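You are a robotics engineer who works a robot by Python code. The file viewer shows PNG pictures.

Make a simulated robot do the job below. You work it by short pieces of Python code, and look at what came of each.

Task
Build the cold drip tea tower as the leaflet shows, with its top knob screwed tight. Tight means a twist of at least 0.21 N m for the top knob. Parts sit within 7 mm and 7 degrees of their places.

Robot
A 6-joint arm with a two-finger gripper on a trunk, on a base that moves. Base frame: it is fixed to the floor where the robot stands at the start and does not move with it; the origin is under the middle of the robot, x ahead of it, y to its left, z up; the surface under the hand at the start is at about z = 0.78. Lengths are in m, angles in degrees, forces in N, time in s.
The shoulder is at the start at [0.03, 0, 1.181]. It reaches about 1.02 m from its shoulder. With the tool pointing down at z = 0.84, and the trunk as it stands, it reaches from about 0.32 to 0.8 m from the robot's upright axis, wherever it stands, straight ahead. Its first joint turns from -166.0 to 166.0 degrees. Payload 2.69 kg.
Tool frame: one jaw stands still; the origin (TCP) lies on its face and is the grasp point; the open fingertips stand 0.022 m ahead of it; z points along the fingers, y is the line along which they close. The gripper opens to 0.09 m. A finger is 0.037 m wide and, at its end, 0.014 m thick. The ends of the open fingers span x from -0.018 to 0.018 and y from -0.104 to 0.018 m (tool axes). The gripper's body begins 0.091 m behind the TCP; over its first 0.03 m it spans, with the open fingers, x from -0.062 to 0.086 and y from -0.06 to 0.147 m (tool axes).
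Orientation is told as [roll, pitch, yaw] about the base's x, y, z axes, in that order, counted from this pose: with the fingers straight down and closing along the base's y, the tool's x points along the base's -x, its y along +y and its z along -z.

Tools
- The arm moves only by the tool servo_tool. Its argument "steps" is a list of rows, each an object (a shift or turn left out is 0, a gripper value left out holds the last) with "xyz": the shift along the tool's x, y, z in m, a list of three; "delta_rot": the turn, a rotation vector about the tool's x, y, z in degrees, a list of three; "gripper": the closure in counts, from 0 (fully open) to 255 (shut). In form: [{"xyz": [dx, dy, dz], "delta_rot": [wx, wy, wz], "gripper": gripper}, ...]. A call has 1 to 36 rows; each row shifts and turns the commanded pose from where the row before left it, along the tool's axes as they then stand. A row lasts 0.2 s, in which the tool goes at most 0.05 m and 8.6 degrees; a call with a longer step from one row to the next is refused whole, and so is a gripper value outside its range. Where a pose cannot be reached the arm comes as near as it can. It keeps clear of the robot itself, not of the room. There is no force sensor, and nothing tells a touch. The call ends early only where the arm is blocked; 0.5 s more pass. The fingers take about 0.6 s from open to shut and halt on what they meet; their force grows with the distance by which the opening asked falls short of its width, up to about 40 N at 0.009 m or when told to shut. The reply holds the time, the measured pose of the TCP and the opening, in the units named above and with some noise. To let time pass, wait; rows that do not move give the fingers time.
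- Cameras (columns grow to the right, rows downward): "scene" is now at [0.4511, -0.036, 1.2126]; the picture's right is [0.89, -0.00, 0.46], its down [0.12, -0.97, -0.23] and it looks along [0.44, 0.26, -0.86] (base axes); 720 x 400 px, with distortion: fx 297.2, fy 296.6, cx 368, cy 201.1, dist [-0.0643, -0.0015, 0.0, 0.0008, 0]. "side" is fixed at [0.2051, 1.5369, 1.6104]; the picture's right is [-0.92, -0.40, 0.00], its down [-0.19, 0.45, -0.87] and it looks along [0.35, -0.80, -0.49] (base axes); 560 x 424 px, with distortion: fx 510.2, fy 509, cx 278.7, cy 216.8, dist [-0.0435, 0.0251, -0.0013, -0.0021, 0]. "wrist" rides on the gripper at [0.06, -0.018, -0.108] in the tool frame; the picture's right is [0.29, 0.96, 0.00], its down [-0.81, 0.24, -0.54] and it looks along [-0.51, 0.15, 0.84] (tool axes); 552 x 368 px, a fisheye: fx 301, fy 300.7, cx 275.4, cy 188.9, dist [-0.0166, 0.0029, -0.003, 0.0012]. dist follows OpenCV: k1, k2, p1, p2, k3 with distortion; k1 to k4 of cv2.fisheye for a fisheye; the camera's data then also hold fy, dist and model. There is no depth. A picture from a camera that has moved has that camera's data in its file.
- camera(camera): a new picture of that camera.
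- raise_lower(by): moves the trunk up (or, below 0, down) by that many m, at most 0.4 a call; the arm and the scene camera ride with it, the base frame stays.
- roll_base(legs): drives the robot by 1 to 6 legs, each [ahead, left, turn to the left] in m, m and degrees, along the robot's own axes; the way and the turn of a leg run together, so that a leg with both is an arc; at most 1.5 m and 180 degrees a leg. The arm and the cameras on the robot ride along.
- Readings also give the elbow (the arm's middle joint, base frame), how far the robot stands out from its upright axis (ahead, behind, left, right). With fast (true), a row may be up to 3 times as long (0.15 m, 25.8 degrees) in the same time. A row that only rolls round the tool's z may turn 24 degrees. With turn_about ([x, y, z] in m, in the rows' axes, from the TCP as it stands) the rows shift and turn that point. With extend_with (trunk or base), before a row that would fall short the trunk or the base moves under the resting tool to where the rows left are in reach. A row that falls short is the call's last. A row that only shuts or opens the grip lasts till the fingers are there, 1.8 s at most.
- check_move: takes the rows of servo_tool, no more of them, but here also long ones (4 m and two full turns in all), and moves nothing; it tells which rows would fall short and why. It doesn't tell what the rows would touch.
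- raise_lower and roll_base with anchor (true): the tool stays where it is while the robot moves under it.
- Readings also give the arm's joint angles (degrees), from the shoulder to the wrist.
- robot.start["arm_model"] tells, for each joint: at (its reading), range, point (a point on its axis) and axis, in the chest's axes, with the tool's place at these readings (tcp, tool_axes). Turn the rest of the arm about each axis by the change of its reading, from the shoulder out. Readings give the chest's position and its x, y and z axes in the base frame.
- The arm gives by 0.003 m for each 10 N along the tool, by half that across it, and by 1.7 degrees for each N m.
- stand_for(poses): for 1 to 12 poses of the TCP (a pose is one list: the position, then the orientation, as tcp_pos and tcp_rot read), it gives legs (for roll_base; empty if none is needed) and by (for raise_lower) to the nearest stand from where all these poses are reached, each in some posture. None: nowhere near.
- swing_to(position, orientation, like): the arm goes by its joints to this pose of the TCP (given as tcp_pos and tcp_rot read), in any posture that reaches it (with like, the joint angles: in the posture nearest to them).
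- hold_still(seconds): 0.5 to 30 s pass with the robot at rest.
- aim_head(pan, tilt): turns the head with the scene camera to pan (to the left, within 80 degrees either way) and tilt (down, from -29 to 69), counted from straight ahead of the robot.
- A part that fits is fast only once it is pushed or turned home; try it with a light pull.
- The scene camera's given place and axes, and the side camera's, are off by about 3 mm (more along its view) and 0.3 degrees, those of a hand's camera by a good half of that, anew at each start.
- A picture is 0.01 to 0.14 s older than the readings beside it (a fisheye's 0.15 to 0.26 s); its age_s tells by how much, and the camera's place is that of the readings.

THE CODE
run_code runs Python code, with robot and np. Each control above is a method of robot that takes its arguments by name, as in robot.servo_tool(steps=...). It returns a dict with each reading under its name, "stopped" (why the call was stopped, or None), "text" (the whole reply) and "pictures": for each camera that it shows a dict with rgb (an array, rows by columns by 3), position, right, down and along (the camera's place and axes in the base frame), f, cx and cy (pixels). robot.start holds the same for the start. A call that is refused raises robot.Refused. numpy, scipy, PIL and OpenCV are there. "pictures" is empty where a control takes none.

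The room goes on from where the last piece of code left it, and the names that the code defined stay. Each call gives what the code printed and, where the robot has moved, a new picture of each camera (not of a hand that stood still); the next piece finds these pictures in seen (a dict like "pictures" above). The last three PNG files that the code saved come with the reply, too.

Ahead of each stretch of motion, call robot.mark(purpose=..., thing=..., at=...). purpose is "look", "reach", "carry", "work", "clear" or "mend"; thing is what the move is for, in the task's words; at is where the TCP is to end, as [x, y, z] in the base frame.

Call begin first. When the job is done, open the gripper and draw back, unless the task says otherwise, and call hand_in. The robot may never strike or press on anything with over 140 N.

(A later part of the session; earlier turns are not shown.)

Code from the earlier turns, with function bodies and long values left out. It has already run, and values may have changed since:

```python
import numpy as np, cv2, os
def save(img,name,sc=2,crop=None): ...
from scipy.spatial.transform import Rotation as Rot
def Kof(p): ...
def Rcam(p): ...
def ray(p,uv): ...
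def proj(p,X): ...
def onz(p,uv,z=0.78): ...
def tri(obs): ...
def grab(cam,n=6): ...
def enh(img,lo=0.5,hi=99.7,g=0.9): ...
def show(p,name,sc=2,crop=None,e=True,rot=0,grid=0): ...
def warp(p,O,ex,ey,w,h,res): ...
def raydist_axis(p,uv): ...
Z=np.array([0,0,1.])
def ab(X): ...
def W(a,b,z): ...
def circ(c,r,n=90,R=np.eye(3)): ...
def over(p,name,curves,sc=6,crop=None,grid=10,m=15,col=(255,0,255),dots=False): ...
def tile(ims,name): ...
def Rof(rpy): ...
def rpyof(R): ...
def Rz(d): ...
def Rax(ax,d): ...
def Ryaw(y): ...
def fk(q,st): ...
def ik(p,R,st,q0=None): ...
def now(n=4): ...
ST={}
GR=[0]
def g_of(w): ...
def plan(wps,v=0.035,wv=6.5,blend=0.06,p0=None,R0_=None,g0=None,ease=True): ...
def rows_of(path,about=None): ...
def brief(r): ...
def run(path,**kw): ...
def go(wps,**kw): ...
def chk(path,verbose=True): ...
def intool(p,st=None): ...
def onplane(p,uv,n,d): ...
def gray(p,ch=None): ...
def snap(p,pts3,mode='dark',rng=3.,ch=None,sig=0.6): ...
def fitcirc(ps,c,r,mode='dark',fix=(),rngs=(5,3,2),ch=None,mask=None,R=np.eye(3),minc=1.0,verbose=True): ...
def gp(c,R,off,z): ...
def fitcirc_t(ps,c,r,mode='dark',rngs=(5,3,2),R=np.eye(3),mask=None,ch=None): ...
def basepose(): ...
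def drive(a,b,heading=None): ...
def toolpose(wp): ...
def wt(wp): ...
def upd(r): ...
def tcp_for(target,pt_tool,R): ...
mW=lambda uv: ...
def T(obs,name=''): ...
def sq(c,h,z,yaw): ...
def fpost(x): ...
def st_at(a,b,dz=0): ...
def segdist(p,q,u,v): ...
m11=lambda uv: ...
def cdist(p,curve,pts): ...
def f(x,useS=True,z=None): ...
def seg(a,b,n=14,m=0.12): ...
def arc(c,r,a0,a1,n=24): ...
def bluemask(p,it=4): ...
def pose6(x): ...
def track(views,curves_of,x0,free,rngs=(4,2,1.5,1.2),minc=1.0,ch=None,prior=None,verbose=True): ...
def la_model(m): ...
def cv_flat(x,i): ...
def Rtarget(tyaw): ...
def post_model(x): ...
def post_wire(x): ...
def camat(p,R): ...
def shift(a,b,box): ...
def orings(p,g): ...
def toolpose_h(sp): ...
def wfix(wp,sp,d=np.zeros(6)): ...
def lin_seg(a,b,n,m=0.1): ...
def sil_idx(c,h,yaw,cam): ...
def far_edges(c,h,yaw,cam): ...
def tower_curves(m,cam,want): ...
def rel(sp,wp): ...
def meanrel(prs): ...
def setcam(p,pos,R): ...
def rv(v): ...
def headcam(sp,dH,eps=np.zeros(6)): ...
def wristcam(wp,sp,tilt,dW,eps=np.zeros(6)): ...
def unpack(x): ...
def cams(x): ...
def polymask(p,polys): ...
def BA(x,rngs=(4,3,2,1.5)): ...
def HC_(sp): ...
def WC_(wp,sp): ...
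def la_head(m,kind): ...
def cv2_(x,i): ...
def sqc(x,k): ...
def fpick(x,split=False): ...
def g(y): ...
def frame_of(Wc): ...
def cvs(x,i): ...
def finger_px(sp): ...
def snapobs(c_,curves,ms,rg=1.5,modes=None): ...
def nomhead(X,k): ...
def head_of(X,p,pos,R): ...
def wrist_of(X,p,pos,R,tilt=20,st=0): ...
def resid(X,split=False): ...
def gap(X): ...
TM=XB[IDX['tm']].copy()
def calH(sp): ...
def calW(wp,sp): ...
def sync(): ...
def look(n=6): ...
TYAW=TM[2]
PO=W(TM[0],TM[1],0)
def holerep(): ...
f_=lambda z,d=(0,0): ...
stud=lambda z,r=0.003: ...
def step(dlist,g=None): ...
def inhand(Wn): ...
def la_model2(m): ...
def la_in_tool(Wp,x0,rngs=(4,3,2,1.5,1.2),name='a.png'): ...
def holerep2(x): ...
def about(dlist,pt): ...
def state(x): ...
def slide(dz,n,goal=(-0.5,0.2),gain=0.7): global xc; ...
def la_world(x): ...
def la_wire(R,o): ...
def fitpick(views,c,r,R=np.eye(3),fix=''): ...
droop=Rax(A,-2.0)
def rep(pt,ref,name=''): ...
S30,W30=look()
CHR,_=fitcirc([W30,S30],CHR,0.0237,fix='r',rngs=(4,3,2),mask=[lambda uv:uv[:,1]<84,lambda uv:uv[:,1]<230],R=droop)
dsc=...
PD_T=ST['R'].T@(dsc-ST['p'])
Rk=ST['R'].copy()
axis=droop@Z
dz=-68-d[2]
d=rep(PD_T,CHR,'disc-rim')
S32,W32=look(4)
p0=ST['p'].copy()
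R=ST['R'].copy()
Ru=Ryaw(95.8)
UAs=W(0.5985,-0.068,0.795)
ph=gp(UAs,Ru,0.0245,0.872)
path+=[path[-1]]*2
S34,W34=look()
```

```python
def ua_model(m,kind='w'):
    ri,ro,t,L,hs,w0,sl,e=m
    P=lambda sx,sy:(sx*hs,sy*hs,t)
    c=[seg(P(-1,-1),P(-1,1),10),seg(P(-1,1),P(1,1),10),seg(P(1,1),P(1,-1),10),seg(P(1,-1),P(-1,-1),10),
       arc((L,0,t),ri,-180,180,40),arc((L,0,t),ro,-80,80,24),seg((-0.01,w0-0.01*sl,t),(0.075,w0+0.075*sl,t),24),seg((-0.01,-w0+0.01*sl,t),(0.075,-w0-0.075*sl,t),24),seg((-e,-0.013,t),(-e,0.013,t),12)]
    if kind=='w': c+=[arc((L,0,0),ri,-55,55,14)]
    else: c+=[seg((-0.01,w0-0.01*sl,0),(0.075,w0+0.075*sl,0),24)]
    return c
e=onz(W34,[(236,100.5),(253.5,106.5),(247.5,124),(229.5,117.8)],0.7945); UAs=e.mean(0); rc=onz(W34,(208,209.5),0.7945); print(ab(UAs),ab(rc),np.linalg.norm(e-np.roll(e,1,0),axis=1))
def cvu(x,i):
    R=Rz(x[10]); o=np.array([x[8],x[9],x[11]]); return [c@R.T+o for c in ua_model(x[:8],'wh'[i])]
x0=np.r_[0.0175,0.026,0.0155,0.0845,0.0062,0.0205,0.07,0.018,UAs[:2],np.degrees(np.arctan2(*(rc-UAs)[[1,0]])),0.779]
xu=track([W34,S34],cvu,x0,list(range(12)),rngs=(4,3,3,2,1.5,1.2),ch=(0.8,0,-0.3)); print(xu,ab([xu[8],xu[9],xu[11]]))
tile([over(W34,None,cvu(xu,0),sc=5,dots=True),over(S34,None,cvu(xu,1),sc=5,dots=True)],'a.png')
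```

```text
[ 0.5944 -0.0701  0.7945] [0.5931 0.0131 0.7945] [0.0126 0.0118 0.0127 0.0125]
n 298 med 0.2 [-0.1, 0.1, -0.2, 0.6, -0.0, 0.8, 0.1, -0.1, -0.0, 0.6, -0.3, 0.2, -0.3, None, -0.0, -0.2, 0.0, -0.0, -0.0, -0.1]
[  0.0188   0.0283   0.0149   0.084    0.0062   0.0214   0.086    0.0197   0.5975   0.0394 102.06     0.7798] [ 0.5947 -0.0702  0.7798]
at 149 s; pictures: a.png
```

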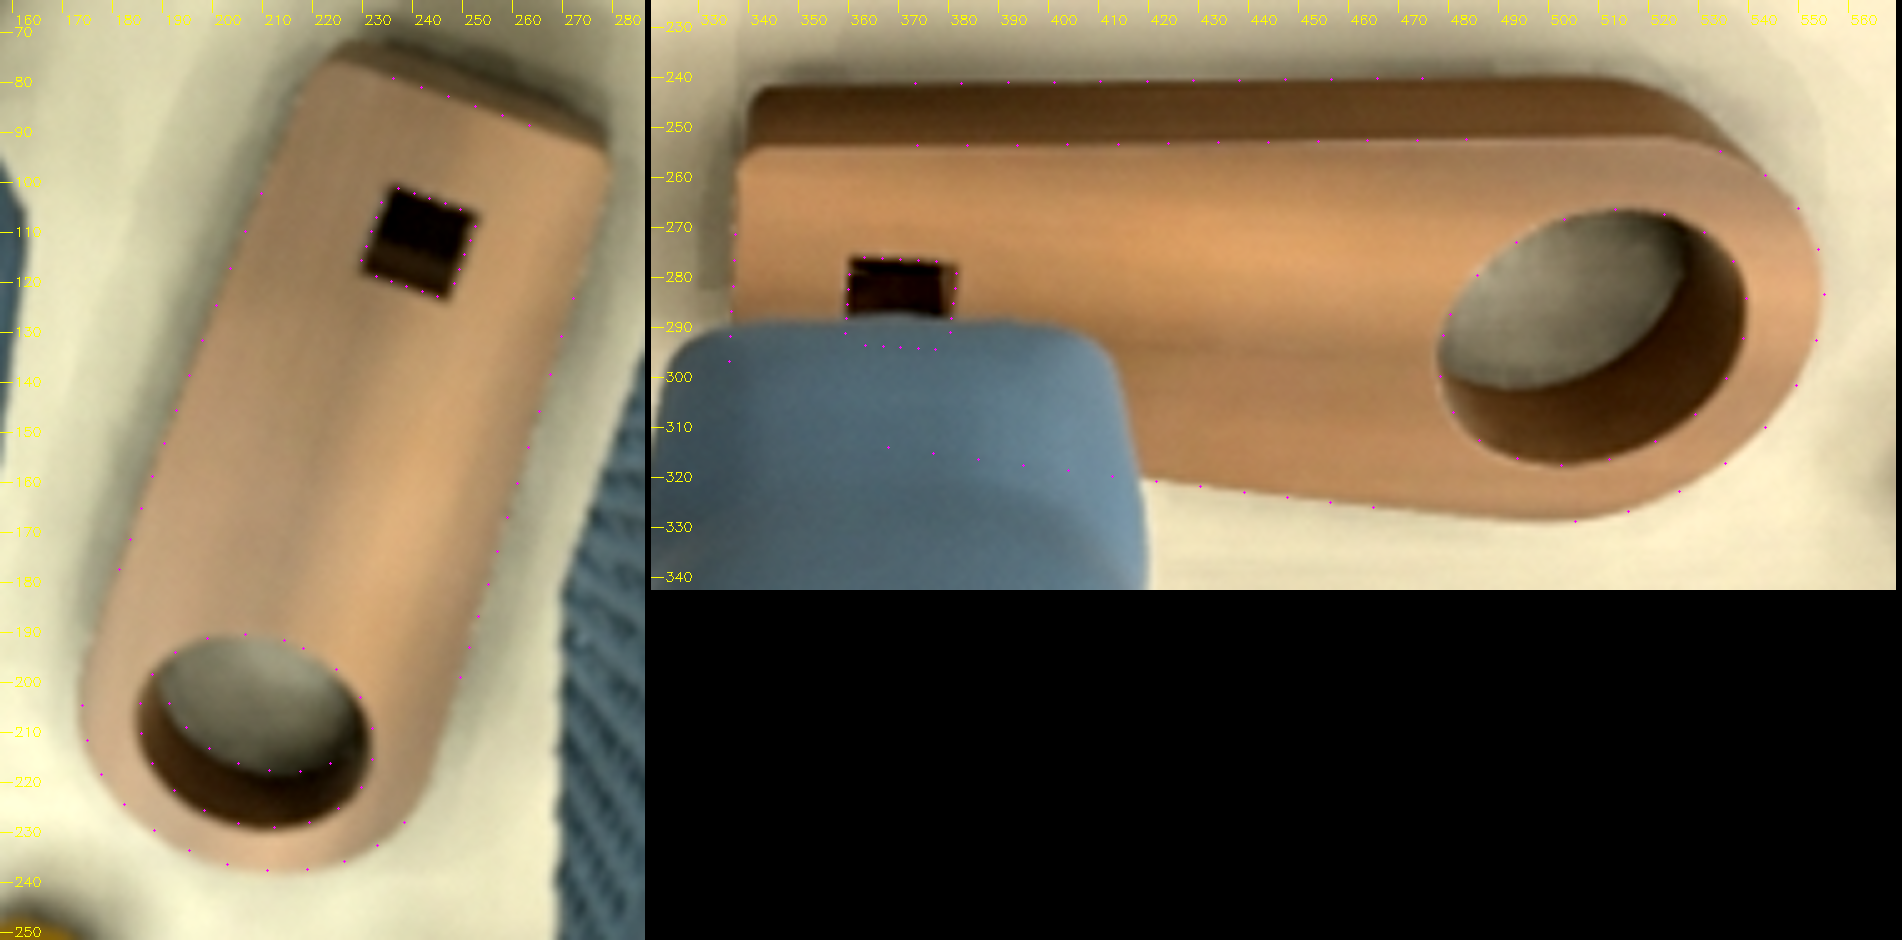

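```python
UM=xu[:8].copy(); UO=np.array([xu[8],xu[9],xu[11]]); RU=Rz(xu[10]); Ru=Ryaw(xu[10]-10.5+np.degrees(np.arctan(UM[6])))
side_pt=UO+RU@np.array([-0.002,UM[5]-0.002*UM[6],0])
pg=gp(side_pt,Ru,0.0005,0.8048)
robot.mark(purpose="reach",thing="upper arm",at=pg.tolist())
r=run(plan([(gp(side_pt,Ru,0.0045,0.825),Ru),(gp(side_pt,Ru,0.0035,0.8065),Ru)],v=0.016,blend=0.006))
p0=ST['p'].copy(); R=ST['R'].copy()
r=run([(p0,R,GR[0]),(pg,Ru,g_of(0.052)),(pg,Ru,g_of(0.046)),(pg,Ru,g_of(0.036)),(pg,Ru,g_of(0.036)),(pg,Ru,g_of(0.036))])
S35,W35=look()
RU0=ST['R'].T@RU; xuh=np.r_[ST['R'].T@(UO-ST['p']),0,0,0]; print(xuh)
def ua_in_tool(S_,W_,x0,rngs=(4,3,2,1.5,1.2),name='a.png',useh=True):
    F=toolpose(W_); vs=[wt(W_),intool(S_,F)][:2 if useh else 1]
    def cvs(x,i):
        R=rv(x[3:6])@RU0; return [c@R.T+x[:3] for c in ua_model(UM,'wh'[i])]
    x=track(vs,cvs,x0,list(range(6)),rngs=rngs,ch=(0.8,0,-0.3)); print('in tool',x[:3],np.degrees(x[3:]).round(2))
    if name: tile([over(v,None,cvs(x,i),sc=4,dots=True) for i,v in enumerate(vs)],name)
    return x
xuh=ua_in_tool(S35,W35,xuh)
```

```text
t 151.7 abz [ 0.5694 -0.0723  0.8057] rpy [-0.2, 0.1, 107.4] w 0.0557 q [-65.2, 56.2, 0.0, 100.5, -0.7, 23.0, -43.3] stopped None
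  err mm [-0.7  0.9 -0.8] deg [-0.26 -0.2   0.38]
t 153.4 abz [ 0.5731 -0.0727  0.8059] rpy [0.0, -0.1, 106.7] w 0.0443 q [-64.6, 56.3, 0.0, 100.2, 0.3, 23.1, -44.2] stopped None
  err mm [0.1 0.2 1.1] deg [ 0.04  0.09 -0.11]
[-0.     -0.0217  0.026   0.      0.      0.    ]
n 206 med 0.32 [-0.4, -0.0, -0.4, -0.2, 0.1, 0.4, 0.3, -0.2, -0.1, 0.1, None, None, None, None, 0.3, -0.0, 0.2, None, None, -0.3]
in tool [-0.0001 -0.021   0.0268] [ 0.55 -0.15 -0.27]
at 153 s; pictures: scene, wrist, side
```

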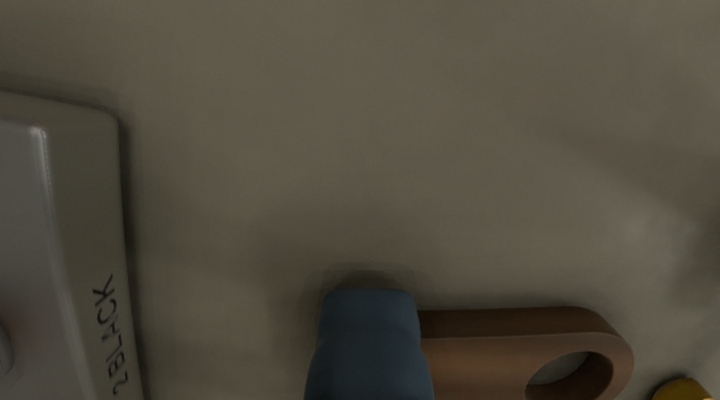

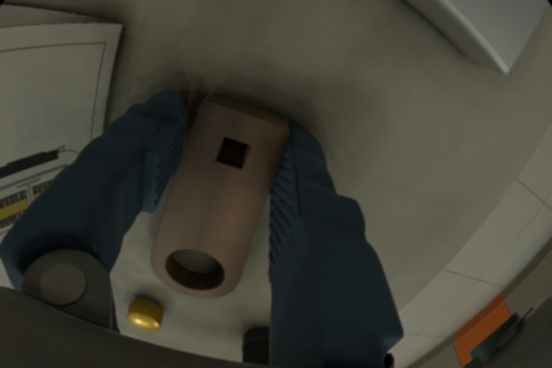

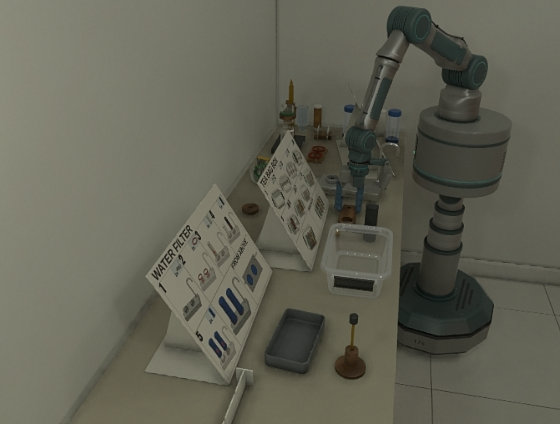

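```python
def RUt(): return Rz(10.5+TYAW+90)
RUh=rv(xuh[3:])@RU0; Rp=RUt()@RUh.T; print(rpyof(Rp))
robot.mark(purpose="carry",thing="upper arm",at=tcp_for(PO+Z*1.0405,xuh[:3],Rp).tolist())
p0=ST['p'].copy(); ph=tcp_for(PO+W(0,0.036,1.079),xuh[:3],Rp)
path=plan([(np.r_[p0[:2],1.125],ST['R']),(ph+W(-0.02,0.06,0.018),Rp),(ph,Rp)],blend=0.07,v=0.035); path+=[path[-1]]*2
print(len(path),min(p[2] for p,R,g in path if ab(p)[0]>0.62))
r=run(path)
S36,W36=look(8)
xuh=ua_in_tool(S36,W36,xuh,name='b.png')
tile([over(W36,None,post_wire(TM[:10])+stud(1.0697,0.0035),sc=8,crop=(215,30,310,170),dots=True),over(S36,None,post_wire(TM[:10])+stud(1.0697,0.0035),sc=6,crop=(260,130,380,360),dots=True)],'a.png')
```

```text
[  0.6267   0.0906 106.5312]
33 1.1060100294805024
t 160.6 abz [ 0.9016 -0.632   1.1049] rpy [0.5, -0.2, 106.5] w 0.0443 q [-1.6, 43.8, 0.0, 67.7, 0.1, 68.8, -106.6] stopped None
  err mm [-0.2 -0.3 -1.1] deg [ 0.14  0.07 -0.07]
n 184 med 0.21 [0.4, -0.2, 0.2, 0.1, 0.1, -0.0, 0.0, 0.7, None, -0.1, None, None, None, None, 0.3, -0.6, -0.0, None, None, -0.3]
in tool [-0.0006 -0.0211  0.0272] [ 0.6  -0.35 -0.09]
at 161 s; pictures: scene, wrist, side, a.png
```

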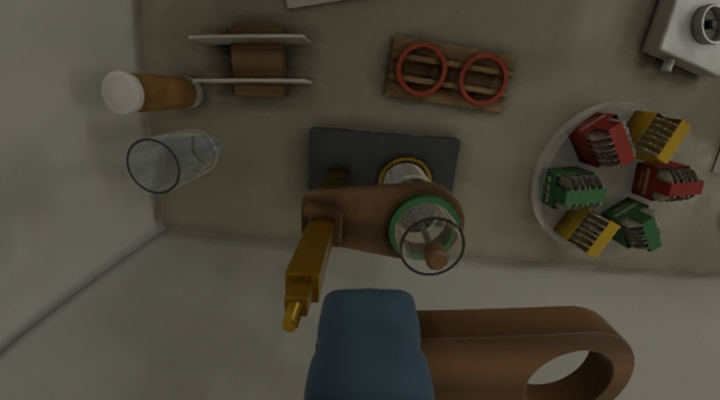

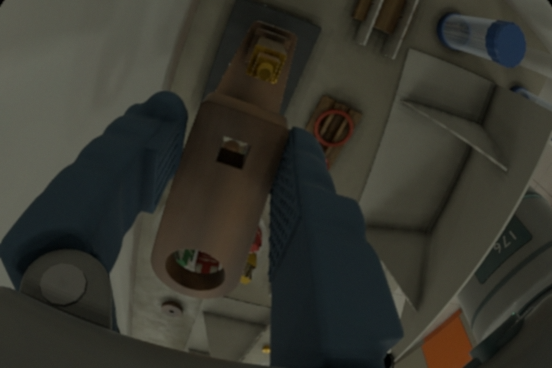

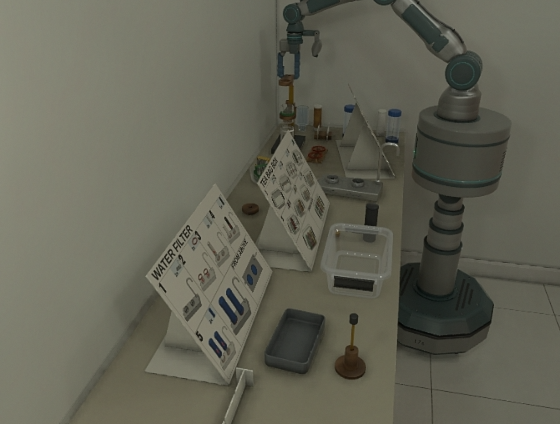

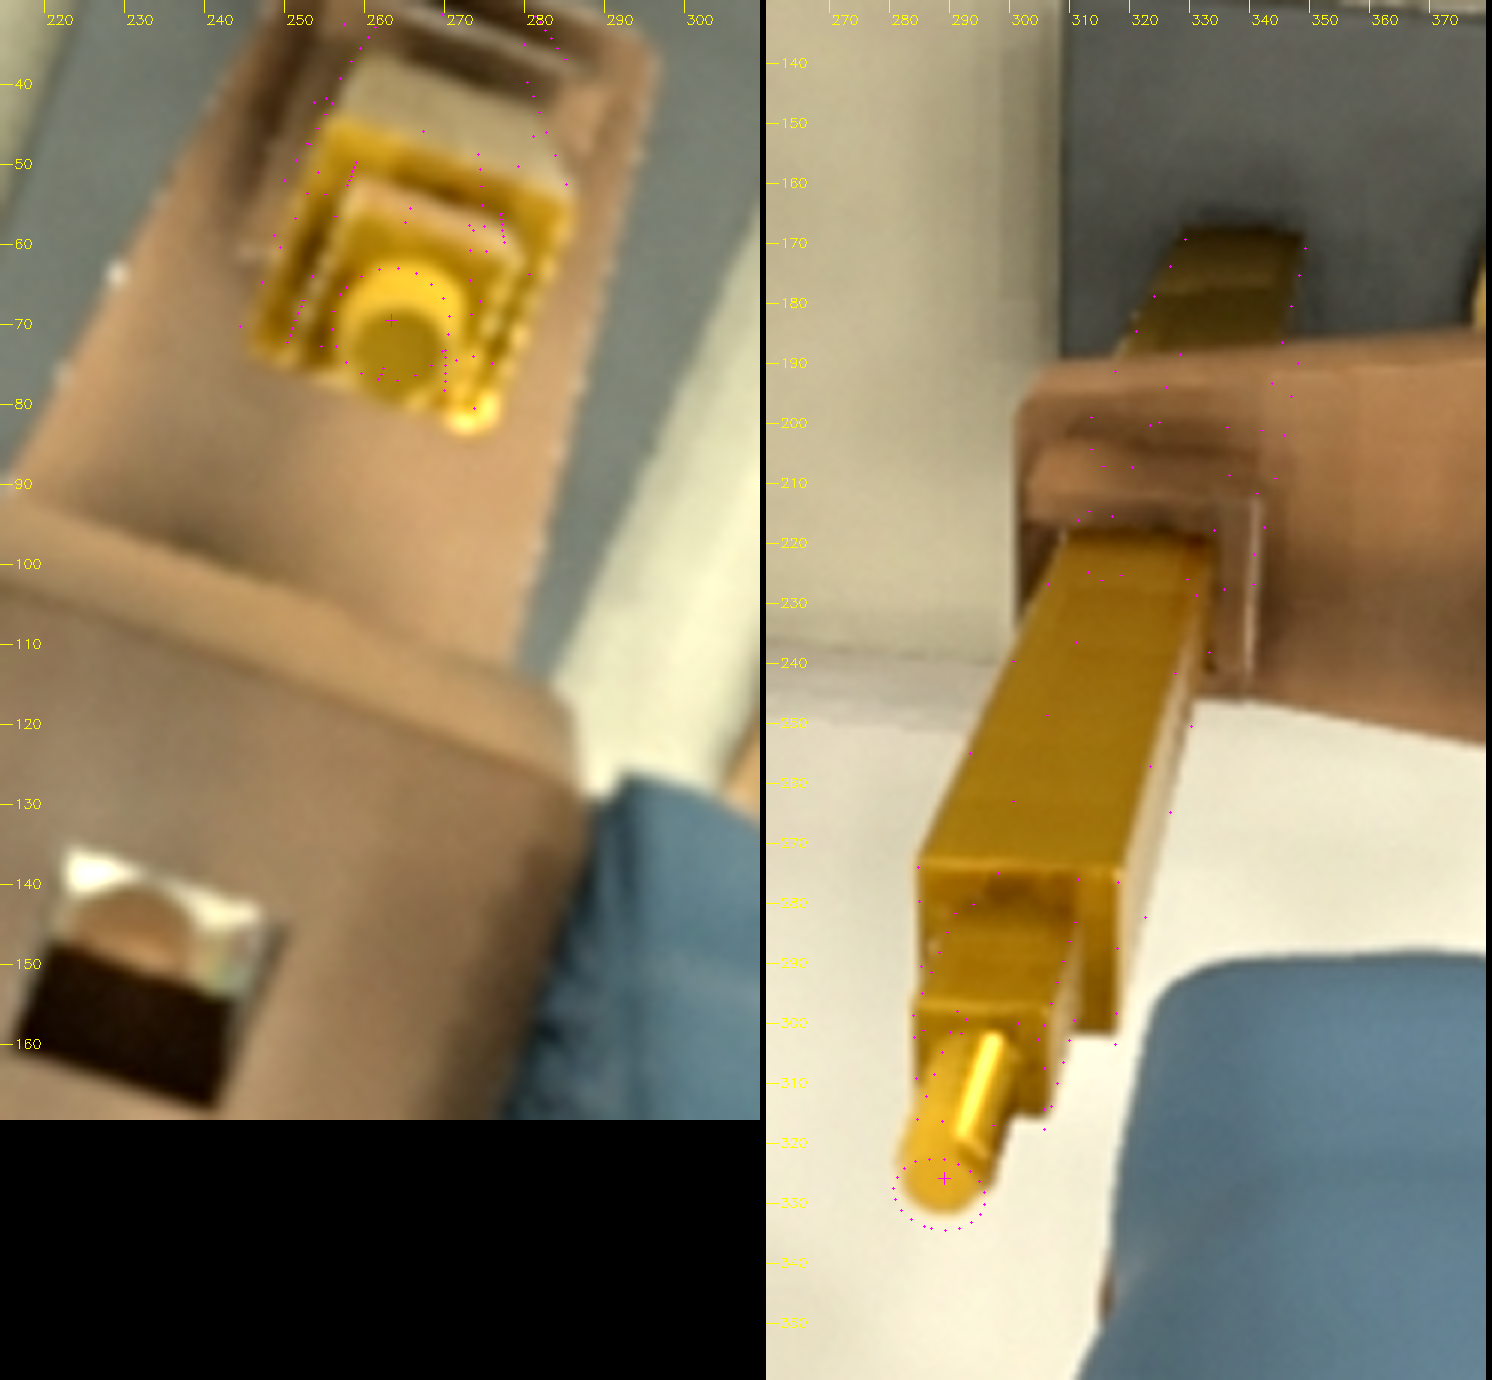

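```python
pb=ST['p'].copy()
r=upd(robot.hold_still(seconds=0.5)); print('moved',ab(ST['p']-pb)*1000)
S37,W37=look(8)
print(shift(W36,W37,(240,35,295,90)),shift(S36,S37,(275,260,322,338)))
def post_top(x,kind):
    c=W(x[0],x[1],0); dz=x[2]; out=[]
    Qm=sq(c,TM[5],TM[6]+dz,x[3]); Qt=sq(c,TM[7],TM[8]+dz,x[3])
    if kind=='w':
        out=[seg(Qm[i],Qm[i+1],12,0.1) for i in (0,2)]+[seg(Qm[1],Qm[2],12,0.05)]
    else:
        out=[seg(Qm[0],np.r_[Qm[0][:2],0.975],16),seg(Qm[2],np.r_[Qm[2][:2],0.99],16),seg(Qm[0],Qm[3],8,0.1)[:4],seg(Qm[2],Qm[3],12,0.03)[:3],seg(Qt[2],Qt[3],12,0.03)[:3],seg(Qt[0],Qt[3],8,0.1)[:6],seg(Qt[2],np.r_[Qt[2][:2],TM[6]+dz+0.008],5)]
    return out
x0=np.r_[TM[0],TM[1],0,TYAW]
tile([over(W37,None,post_top(x0,'w')+stud(1.0697,0.0035),sc=14,crop=(235,35,295,95),dots=False),over(S37,None,post_top(x0,'h')+stud(1.0697,0.0035),sc=8,crop=(270,230,340,340),dots=False)],'a.png')
```

```text
moved [-0.0175 -0.0553  0.0061]
[ 1.2932 -2.4843] [-0.1222 -0.1172]
at 161 s; pictures: scene, wrist, side, a.png
```

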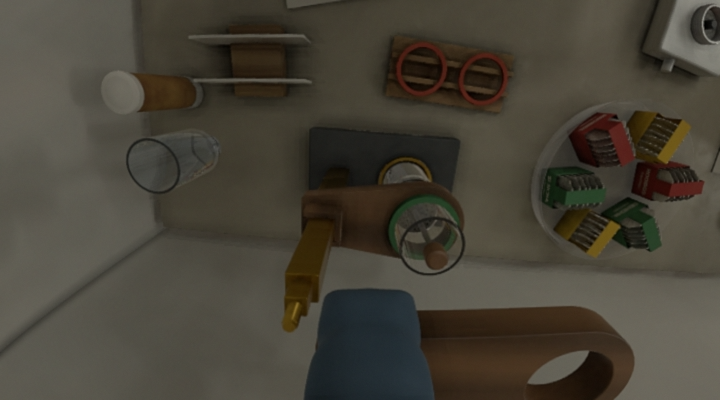

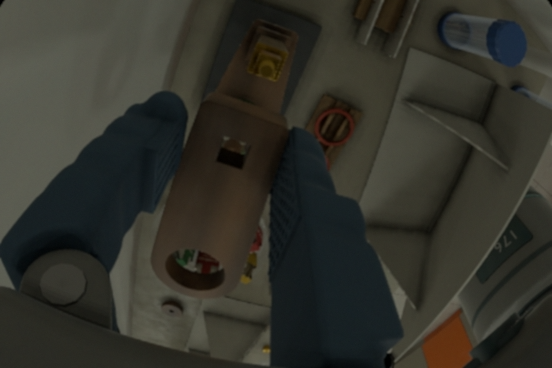

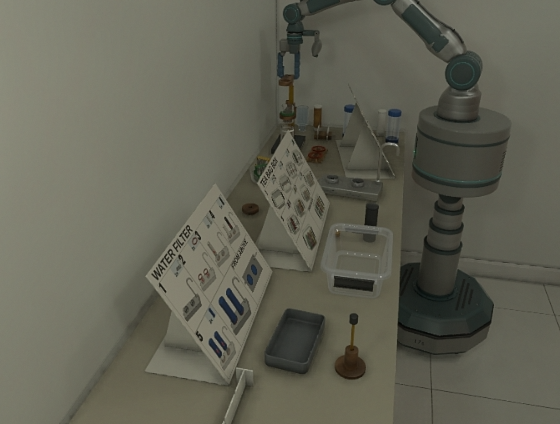

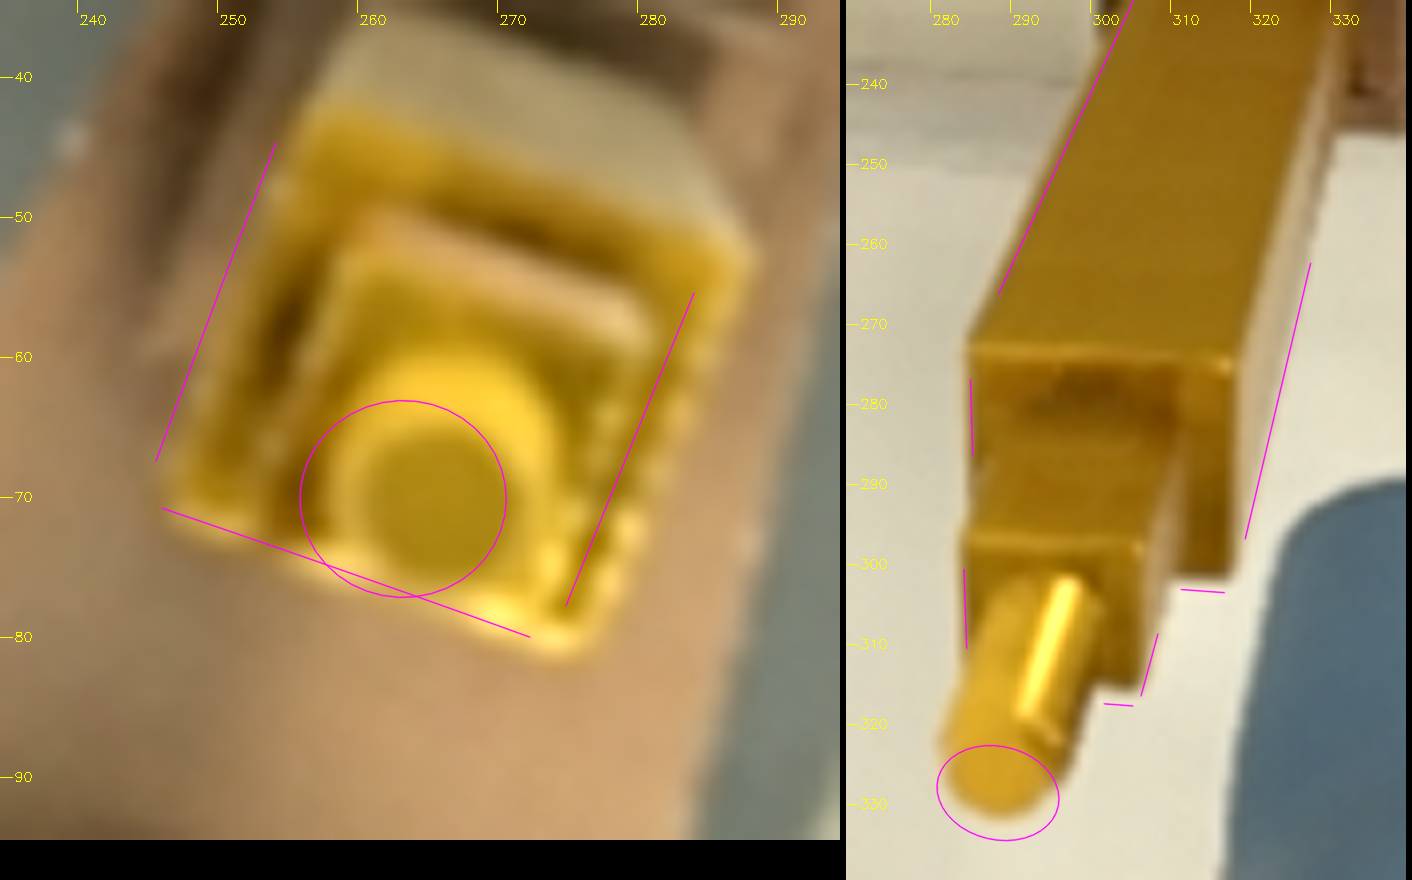

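```python
xp=track([W37,S37],lambda x,i:post_top(x,'wh'[i]),x0+np.array([-0.0012,0,0,0]),[0,1,2],rngs=(2,1.5,1.2),ch=(0,0,1)); print(xp,(xp-x0)*1000)
tip=T([(W37,(265.7,70.5)),(S37,(288.6,327))],'stud top')
PO2=W(xp[0],xp[1],0); ZM=TM[6]+xp[2]; ZT=TM[8]+xp[2]
xuh=ua_in_tool(S37,W37,xuh,name=None); xw=ua_in_tool(S37,W37,xuh,name=None,useh=False)
RUh=rv(xuh[3:])@RU0; Rp=RUt()@RUh.T; UH=xuh[:3].copy()
print('turn needed',np.degrees(Rot.from_matrix(Rp@ST['R'].T).as_rotvec()))
fu=lambda z,db=0: tcp_for(PO2+W(0,db,z),UH,Rp)
path=plan([(fu(1.077,0.004),Rp),(fu(1.074),Rp),(fu(ZT+0.005),Rp)],v=0.012,blend=0.003)
r=run(path); d=rep(UH,PO2+Z*ZT,'hole-step')
```

```text
n 83 med 0.38 [0.1, 0.8, 0.7, -0.1, 0.5, 0.1, -0.5, 0.0, 0.0, 0.6]
[ 0.9215 -0.6659 -0.0003  1.4943] [-0.8886 -0.3449 -0.3101  0.    ]
stud top [ 0.9213 -0.6656  1.0697] [0.0002, 0.0002]
n 179 med 0.24 [0.5, -0.3, 0.1, -0.1, 0.1, 0.0, -0.0, 0.8, None, -0.1, None, None, None, None, 0.2, -0.6, -0.1, None, None, -0.3]
in tool [-0.0006 -0.0211  0.0271] [ 0.66 -0.35 -0.12]
n 137 med 0.18 [-1.0, 0.2, -0.2, 0.2, -0.0, -0.2, 0.7, 0.1, -0.7, 0.1]
in tool [ 0.0013 -0.0209  0.0244] [ 0.2   0.43 -0.05]
turn needed [-0.3958 -0.0229  0.2204]
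t 162.9 abz [ 0.9    -0.6698  1.0849] rpy [0.6, 0.1, 106.4] w 0.0443 q [1.4, 45.8, 0.0, 67.2, -0.4, 67.3, -109.4] stopped None
  err mm [-0.9 -1.3 -3. ] deg [-0.06  0.01 -0.23]
hole-step [-0.9  -1.41  2.02]
at 163 s; pictures: scene, wrist, side
```

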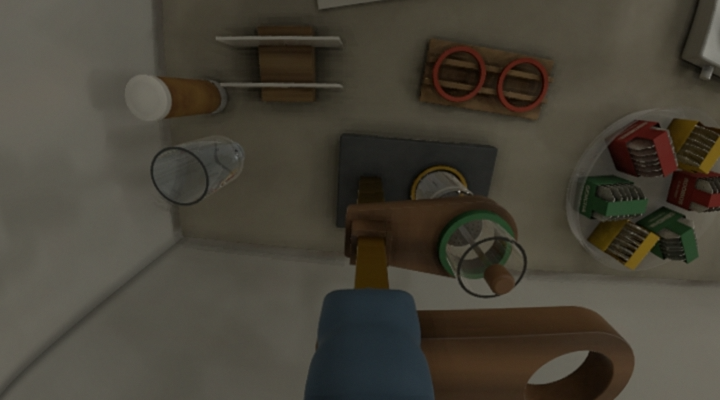

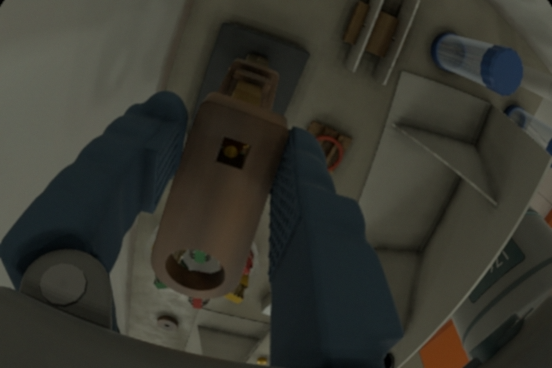

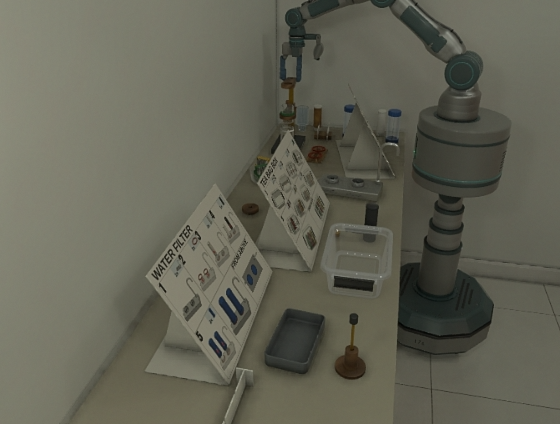

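```python
r=upd(robot.hold_still(seconds=0.5)); d=rep(UH,PO2+Z*ZT,'hole-step')
S38,W38=look(10)
def uaw(x): R=ST['R']@rv(x[3:6])@RU0; o=ST['p']+ST['R']@x[:3]; return [c@R.T+o for c in ua_model(UM)[:4]]
tile([over(W38,None,uaw(xuh)+[circ(np.r_[PO2[:2],1.0697],0.0028)],sc=16,crop=(208,128,258,176),grid=5),over(S38,None,post_wire(np.r_[xp[0],xp[1],TM[2:10]]),sc=6,crop=(330,160,420,300),dots=True)],'a.png')
```

```text
hole-step [-0.94 -1.2   2.14]
at 163 s; pictures: scene, wrist, side, a.png
```

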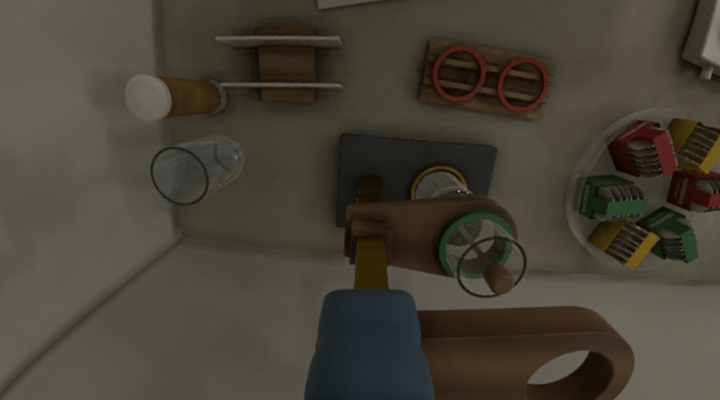

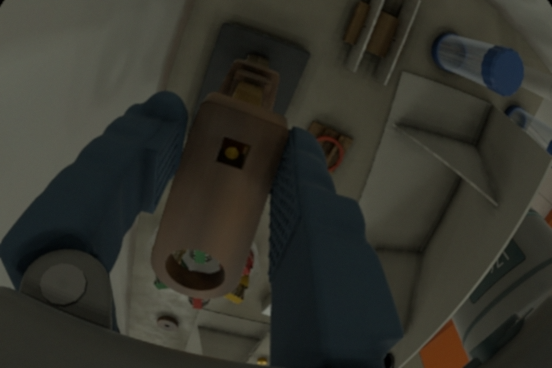

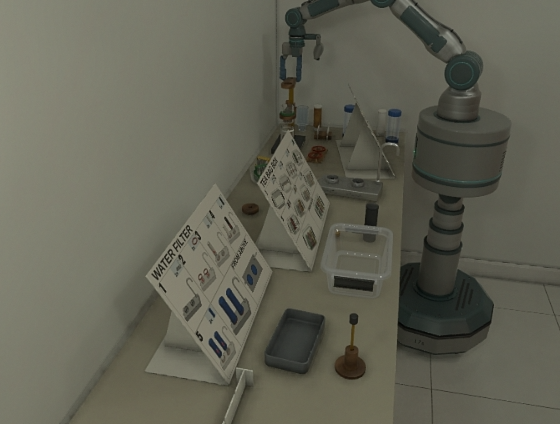

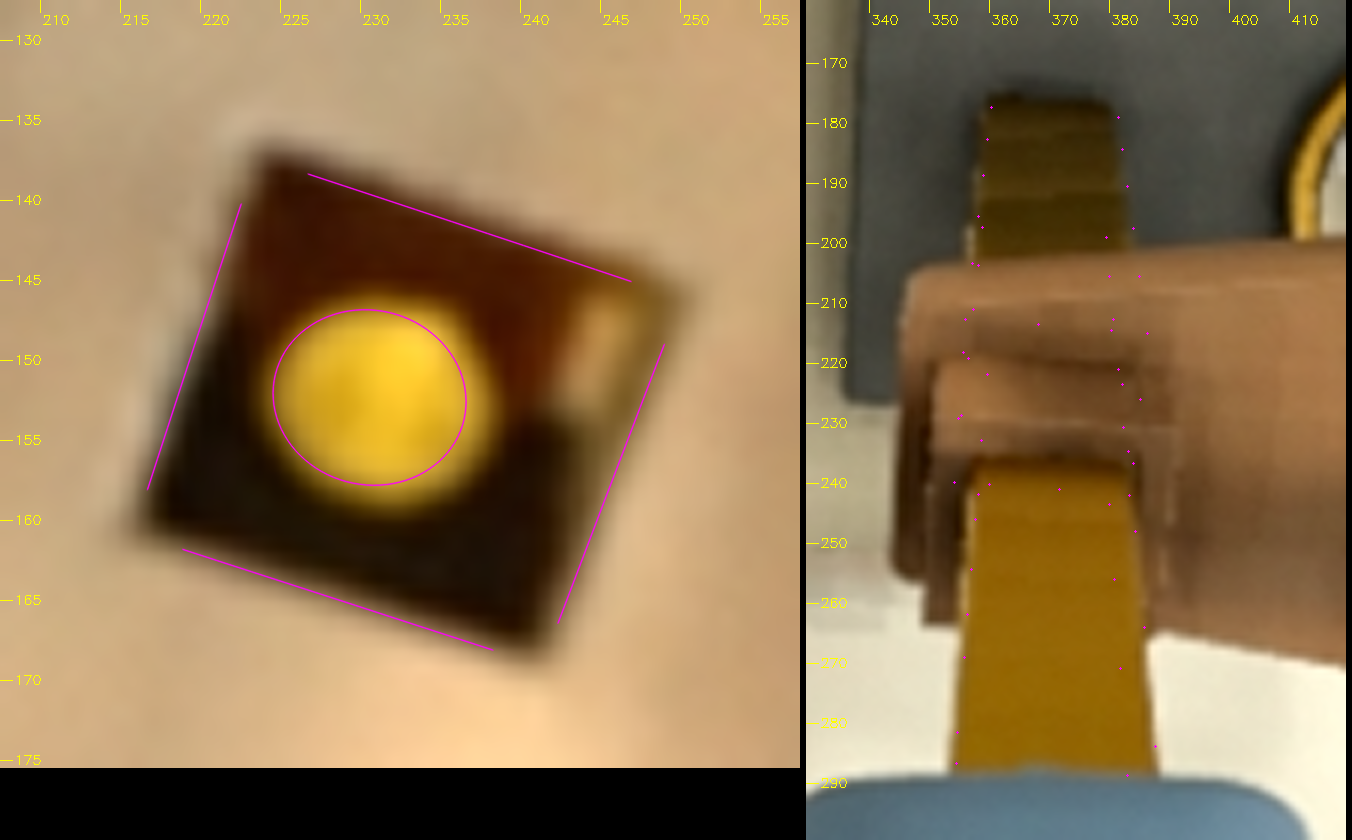

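```python
PO2=PO2+W(-0.0002,0.0002,0)
r=step([(0.75,1.35,-0.3),(0.75,1.35,-1.0)]); d=rep(UH,PO2+Z*ZT,'hole-step')
if np.abs(d[:2]).max()>0.5:
    r=step([(-d[0]*.8,-d[1]*.8,0),(-d[0]*.8,-d[1]*.8,-d[2]+0.7)]); d=rep(UH,PO2+Z*ZT,'hole-step')
r=step([(-d[0]*.7,-d[1]*.7,-d[2]*0.5),(-d[0]*.7,-d[1]*.7,-d[2]-2.5),(-d[0]*.7,-d[1]*.7,-d[2]-2.5),(-d[0]*.7,-d[1]*.7,-d[2]-2.5)]); d=rep(UH,PO2+Z*ZT,'hole-step')
S39,W39=look(6); print('in hand',shift(W38,W39,(160,275,240,300)),shift(S38,S39,(520,345,640,400)))
over(W39,'a.png',uaw(xuh)+[circ(np.r_[PO2[:2],1.0697],0.0028)],sc=12,crop=(208,128,258,176),grid=5);
```

```text
t 163.9 abz [ 0.9013 -0.6678  1.0845] rpy [0.7, 0.1, 106.5] w 0.0443 q [1.2, 45.9, 0.0, 67.0, -0.4, 67.4, -109.2] stopped None
  err mm [0.6 0.4 0.5] deg [-0.03  0.02  0.01]
  moved true [ 1.32  1.77 -0.53] reading [ 2.37  2.92 -0.5 ] reading-true [1.  0.5 0.2]
hole-step [0.57 0.36 1.6 ]
t 164.6 abz [ 0.9013 -0.6685  1.0829] rpy [0.6, 0.1, 106.4] w 0.0443 q [1.2, 46.0, 0.0, 67.0, -0.4, 67.3, -109.3] stopped None
  err mm [ 0.5 -0.4 -0.7] deg [ 0.03  0.   -0.01]
  moved true [ 0.08 -0.71 -1.59] reading [-0.45 -1.34 -2.4 ] reading-true [ 0.5 -0.1 -0.6]
hole-step [ 0.65 -0.33  0.01]
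t 165.4 abz [ 0.8999 -0.6677  1.0808] rpy [0.5, 0.1, 106.4] w 0.0443 q [1.2, 45.8, 0.0, 67.8, -0.4, 66.6, -109.2] stopped None
  err mm [-1.   0.6  0.5] deg [ 0.01 -0.1  -0.01]
  moved true [-1.44  0.86 -2.06] reading [-0.97  0.28 -1.1 ] reading-true [ 1.  -0.7  0.4]
hole-step [-0.73  0.52 -2.01]
in hand [0.0883 0.2377] [ 0.0148 -0.0181]
at 165 s; pictures: scene, wrist, side, a.png
```

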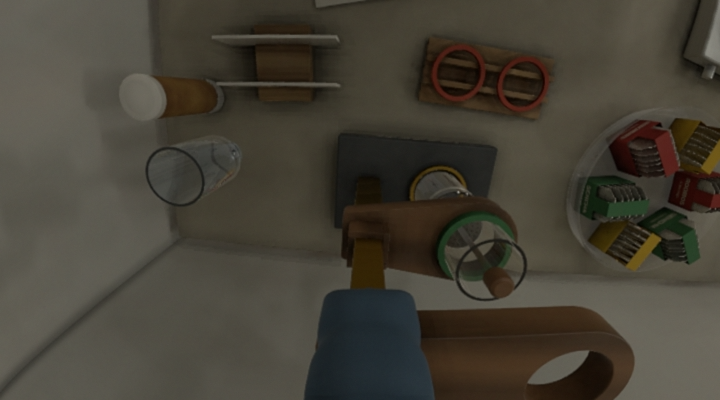

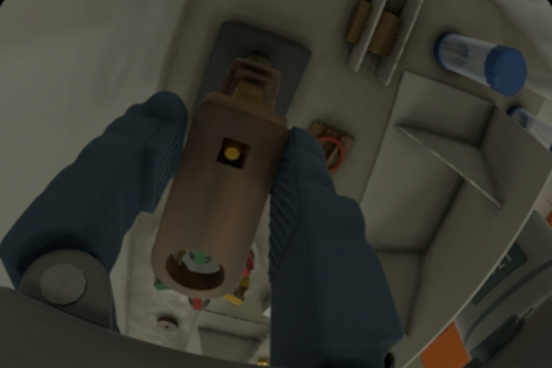

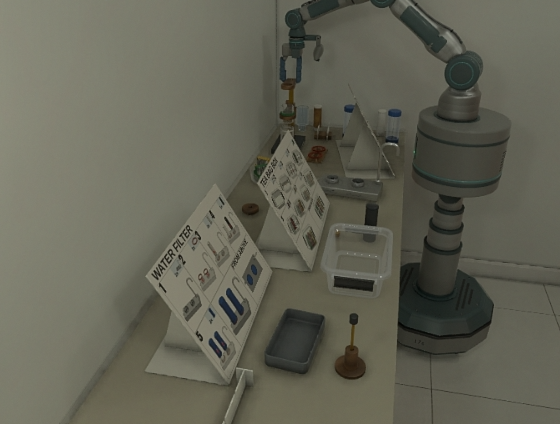

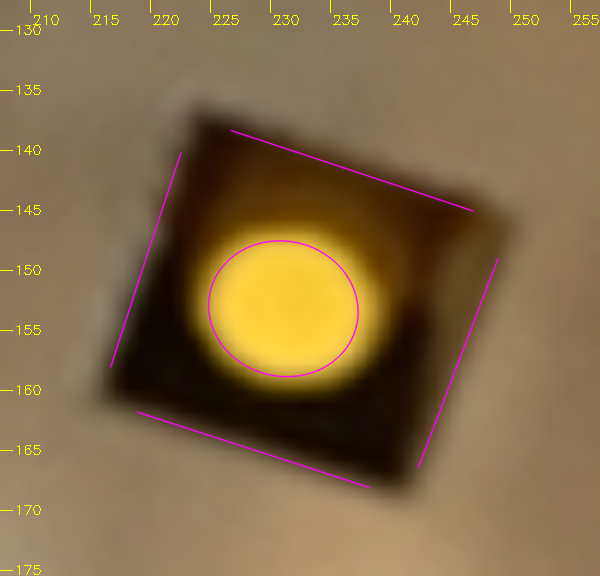

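```python
r=step([(0.1,-0.1,-2),(0.2,-0.2,-4),(0.2,-0.2,-4)]); d=rep(UH,PO2+Z*ZT,'hole-step')
S40,W40=look(3); sh=shift(S38,S40,(520,345,640,400)); print('in hand',sh)
if d[2]<-4.8 and np.abs(sh).max()<1:
    dz=(ZM-ZT)*1000-d[2]-0.8
    r=step([(0,0,dz*u) for u in (0.3,0.6,0.85,1,1)]); d=rep(UH,PO2+Z*ZM,'hole-shoulder')
    r=upd(robot.hold_still(seconds=0.5)); S40,W40=look(6); print('in hand',shift(S38,S40,(520,345,640,400)))
over(W40,'a.png',uaw(xuh)+[circ(np.r_[PO2[:2],1.0697],0.0028),sq(PO2,TM[7],ZT,TYAW)],sc=12,crop=(200,128,258,190),grid=5);
```

```text
t 166.2 abz [ 0.9001 -0.6681  1.0778] rpy [0.7, 0.0, 106.5] w 0.0443 q [1.2, 46.1, 0.0, 67.7, -0.4, 66.6, -109.3] stopped None
  err mm [ 0.  -0.2  1. ] deg [0.03 0.15 0.02]
  moved true [ 0.24 -0.38 -2.99] reading [-0.19  0.64 -4.4 ] reading-true [ 0.6  0.3 -1. ]
hole-step [-0.56  0.18 -5.05]
in hand [ 0.0205 -0.0181]
t 167.2 abz [ 0.9003 -0.6679  1.068 ] rpy [0.4, 0.2, 106.4] w 0.0443 q [1.2, 46.7, 0.0, 68.3, -0.3, 65.2, -109.3] stopped None
  err mm [0.2 0.2 1.8] deg [ 0.03 -0.28 -0.  ]
  moved true [ 0.18  0.2  -9.81] reading [ 0.58 -0.72 -8.9 ] reading-true [ 1.  -0.6 -0.1]
hole-shoulder [-0.25  0.37  1.08]
in hand [ 0.1311 -0.1757]
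at 168 s; pictures: scene, wrist, side, a.png
```

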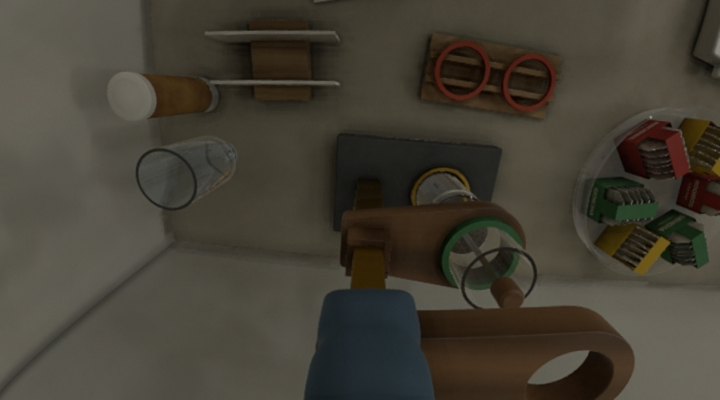

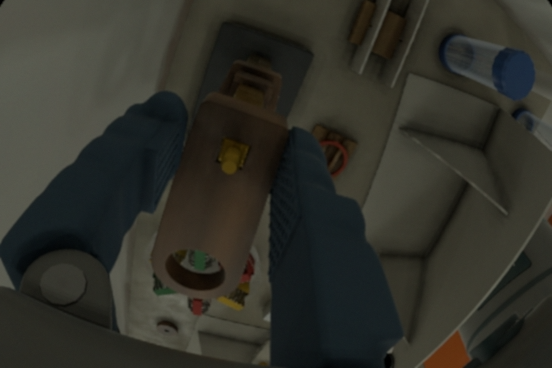

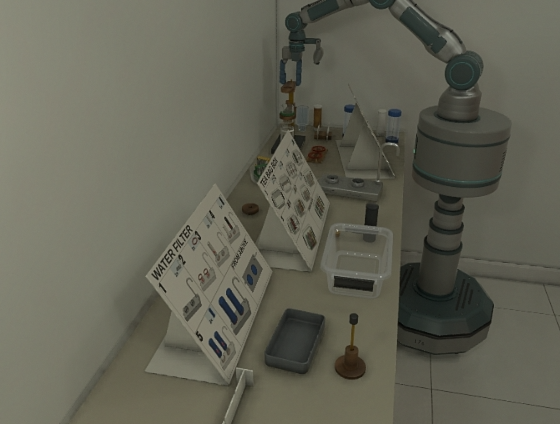

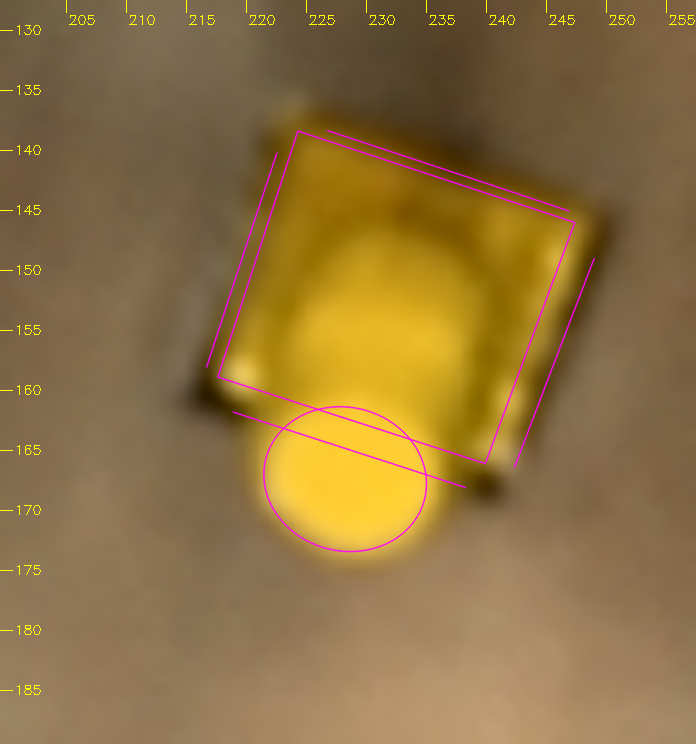

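```python
tile([show(W35,None,12,(120,290,170,340),grid=5),show(W34,None,12,(140,238,190,288),grid=5),show(S34,None,10,(578,295,645,355),grid=5)],'a.png')
print(ab(onz(S34,(613,330),0.796)),ab(onz(W34,(163,268),0.796)),ab(onz(W35,(143,320),0.796)))
```

```text
[0.616  0.0943 0.796 ] [0.6171 0.098  0.796 ] [0.6183 0.0951 0.796 ]
at 168 s; pictures: a.png
```

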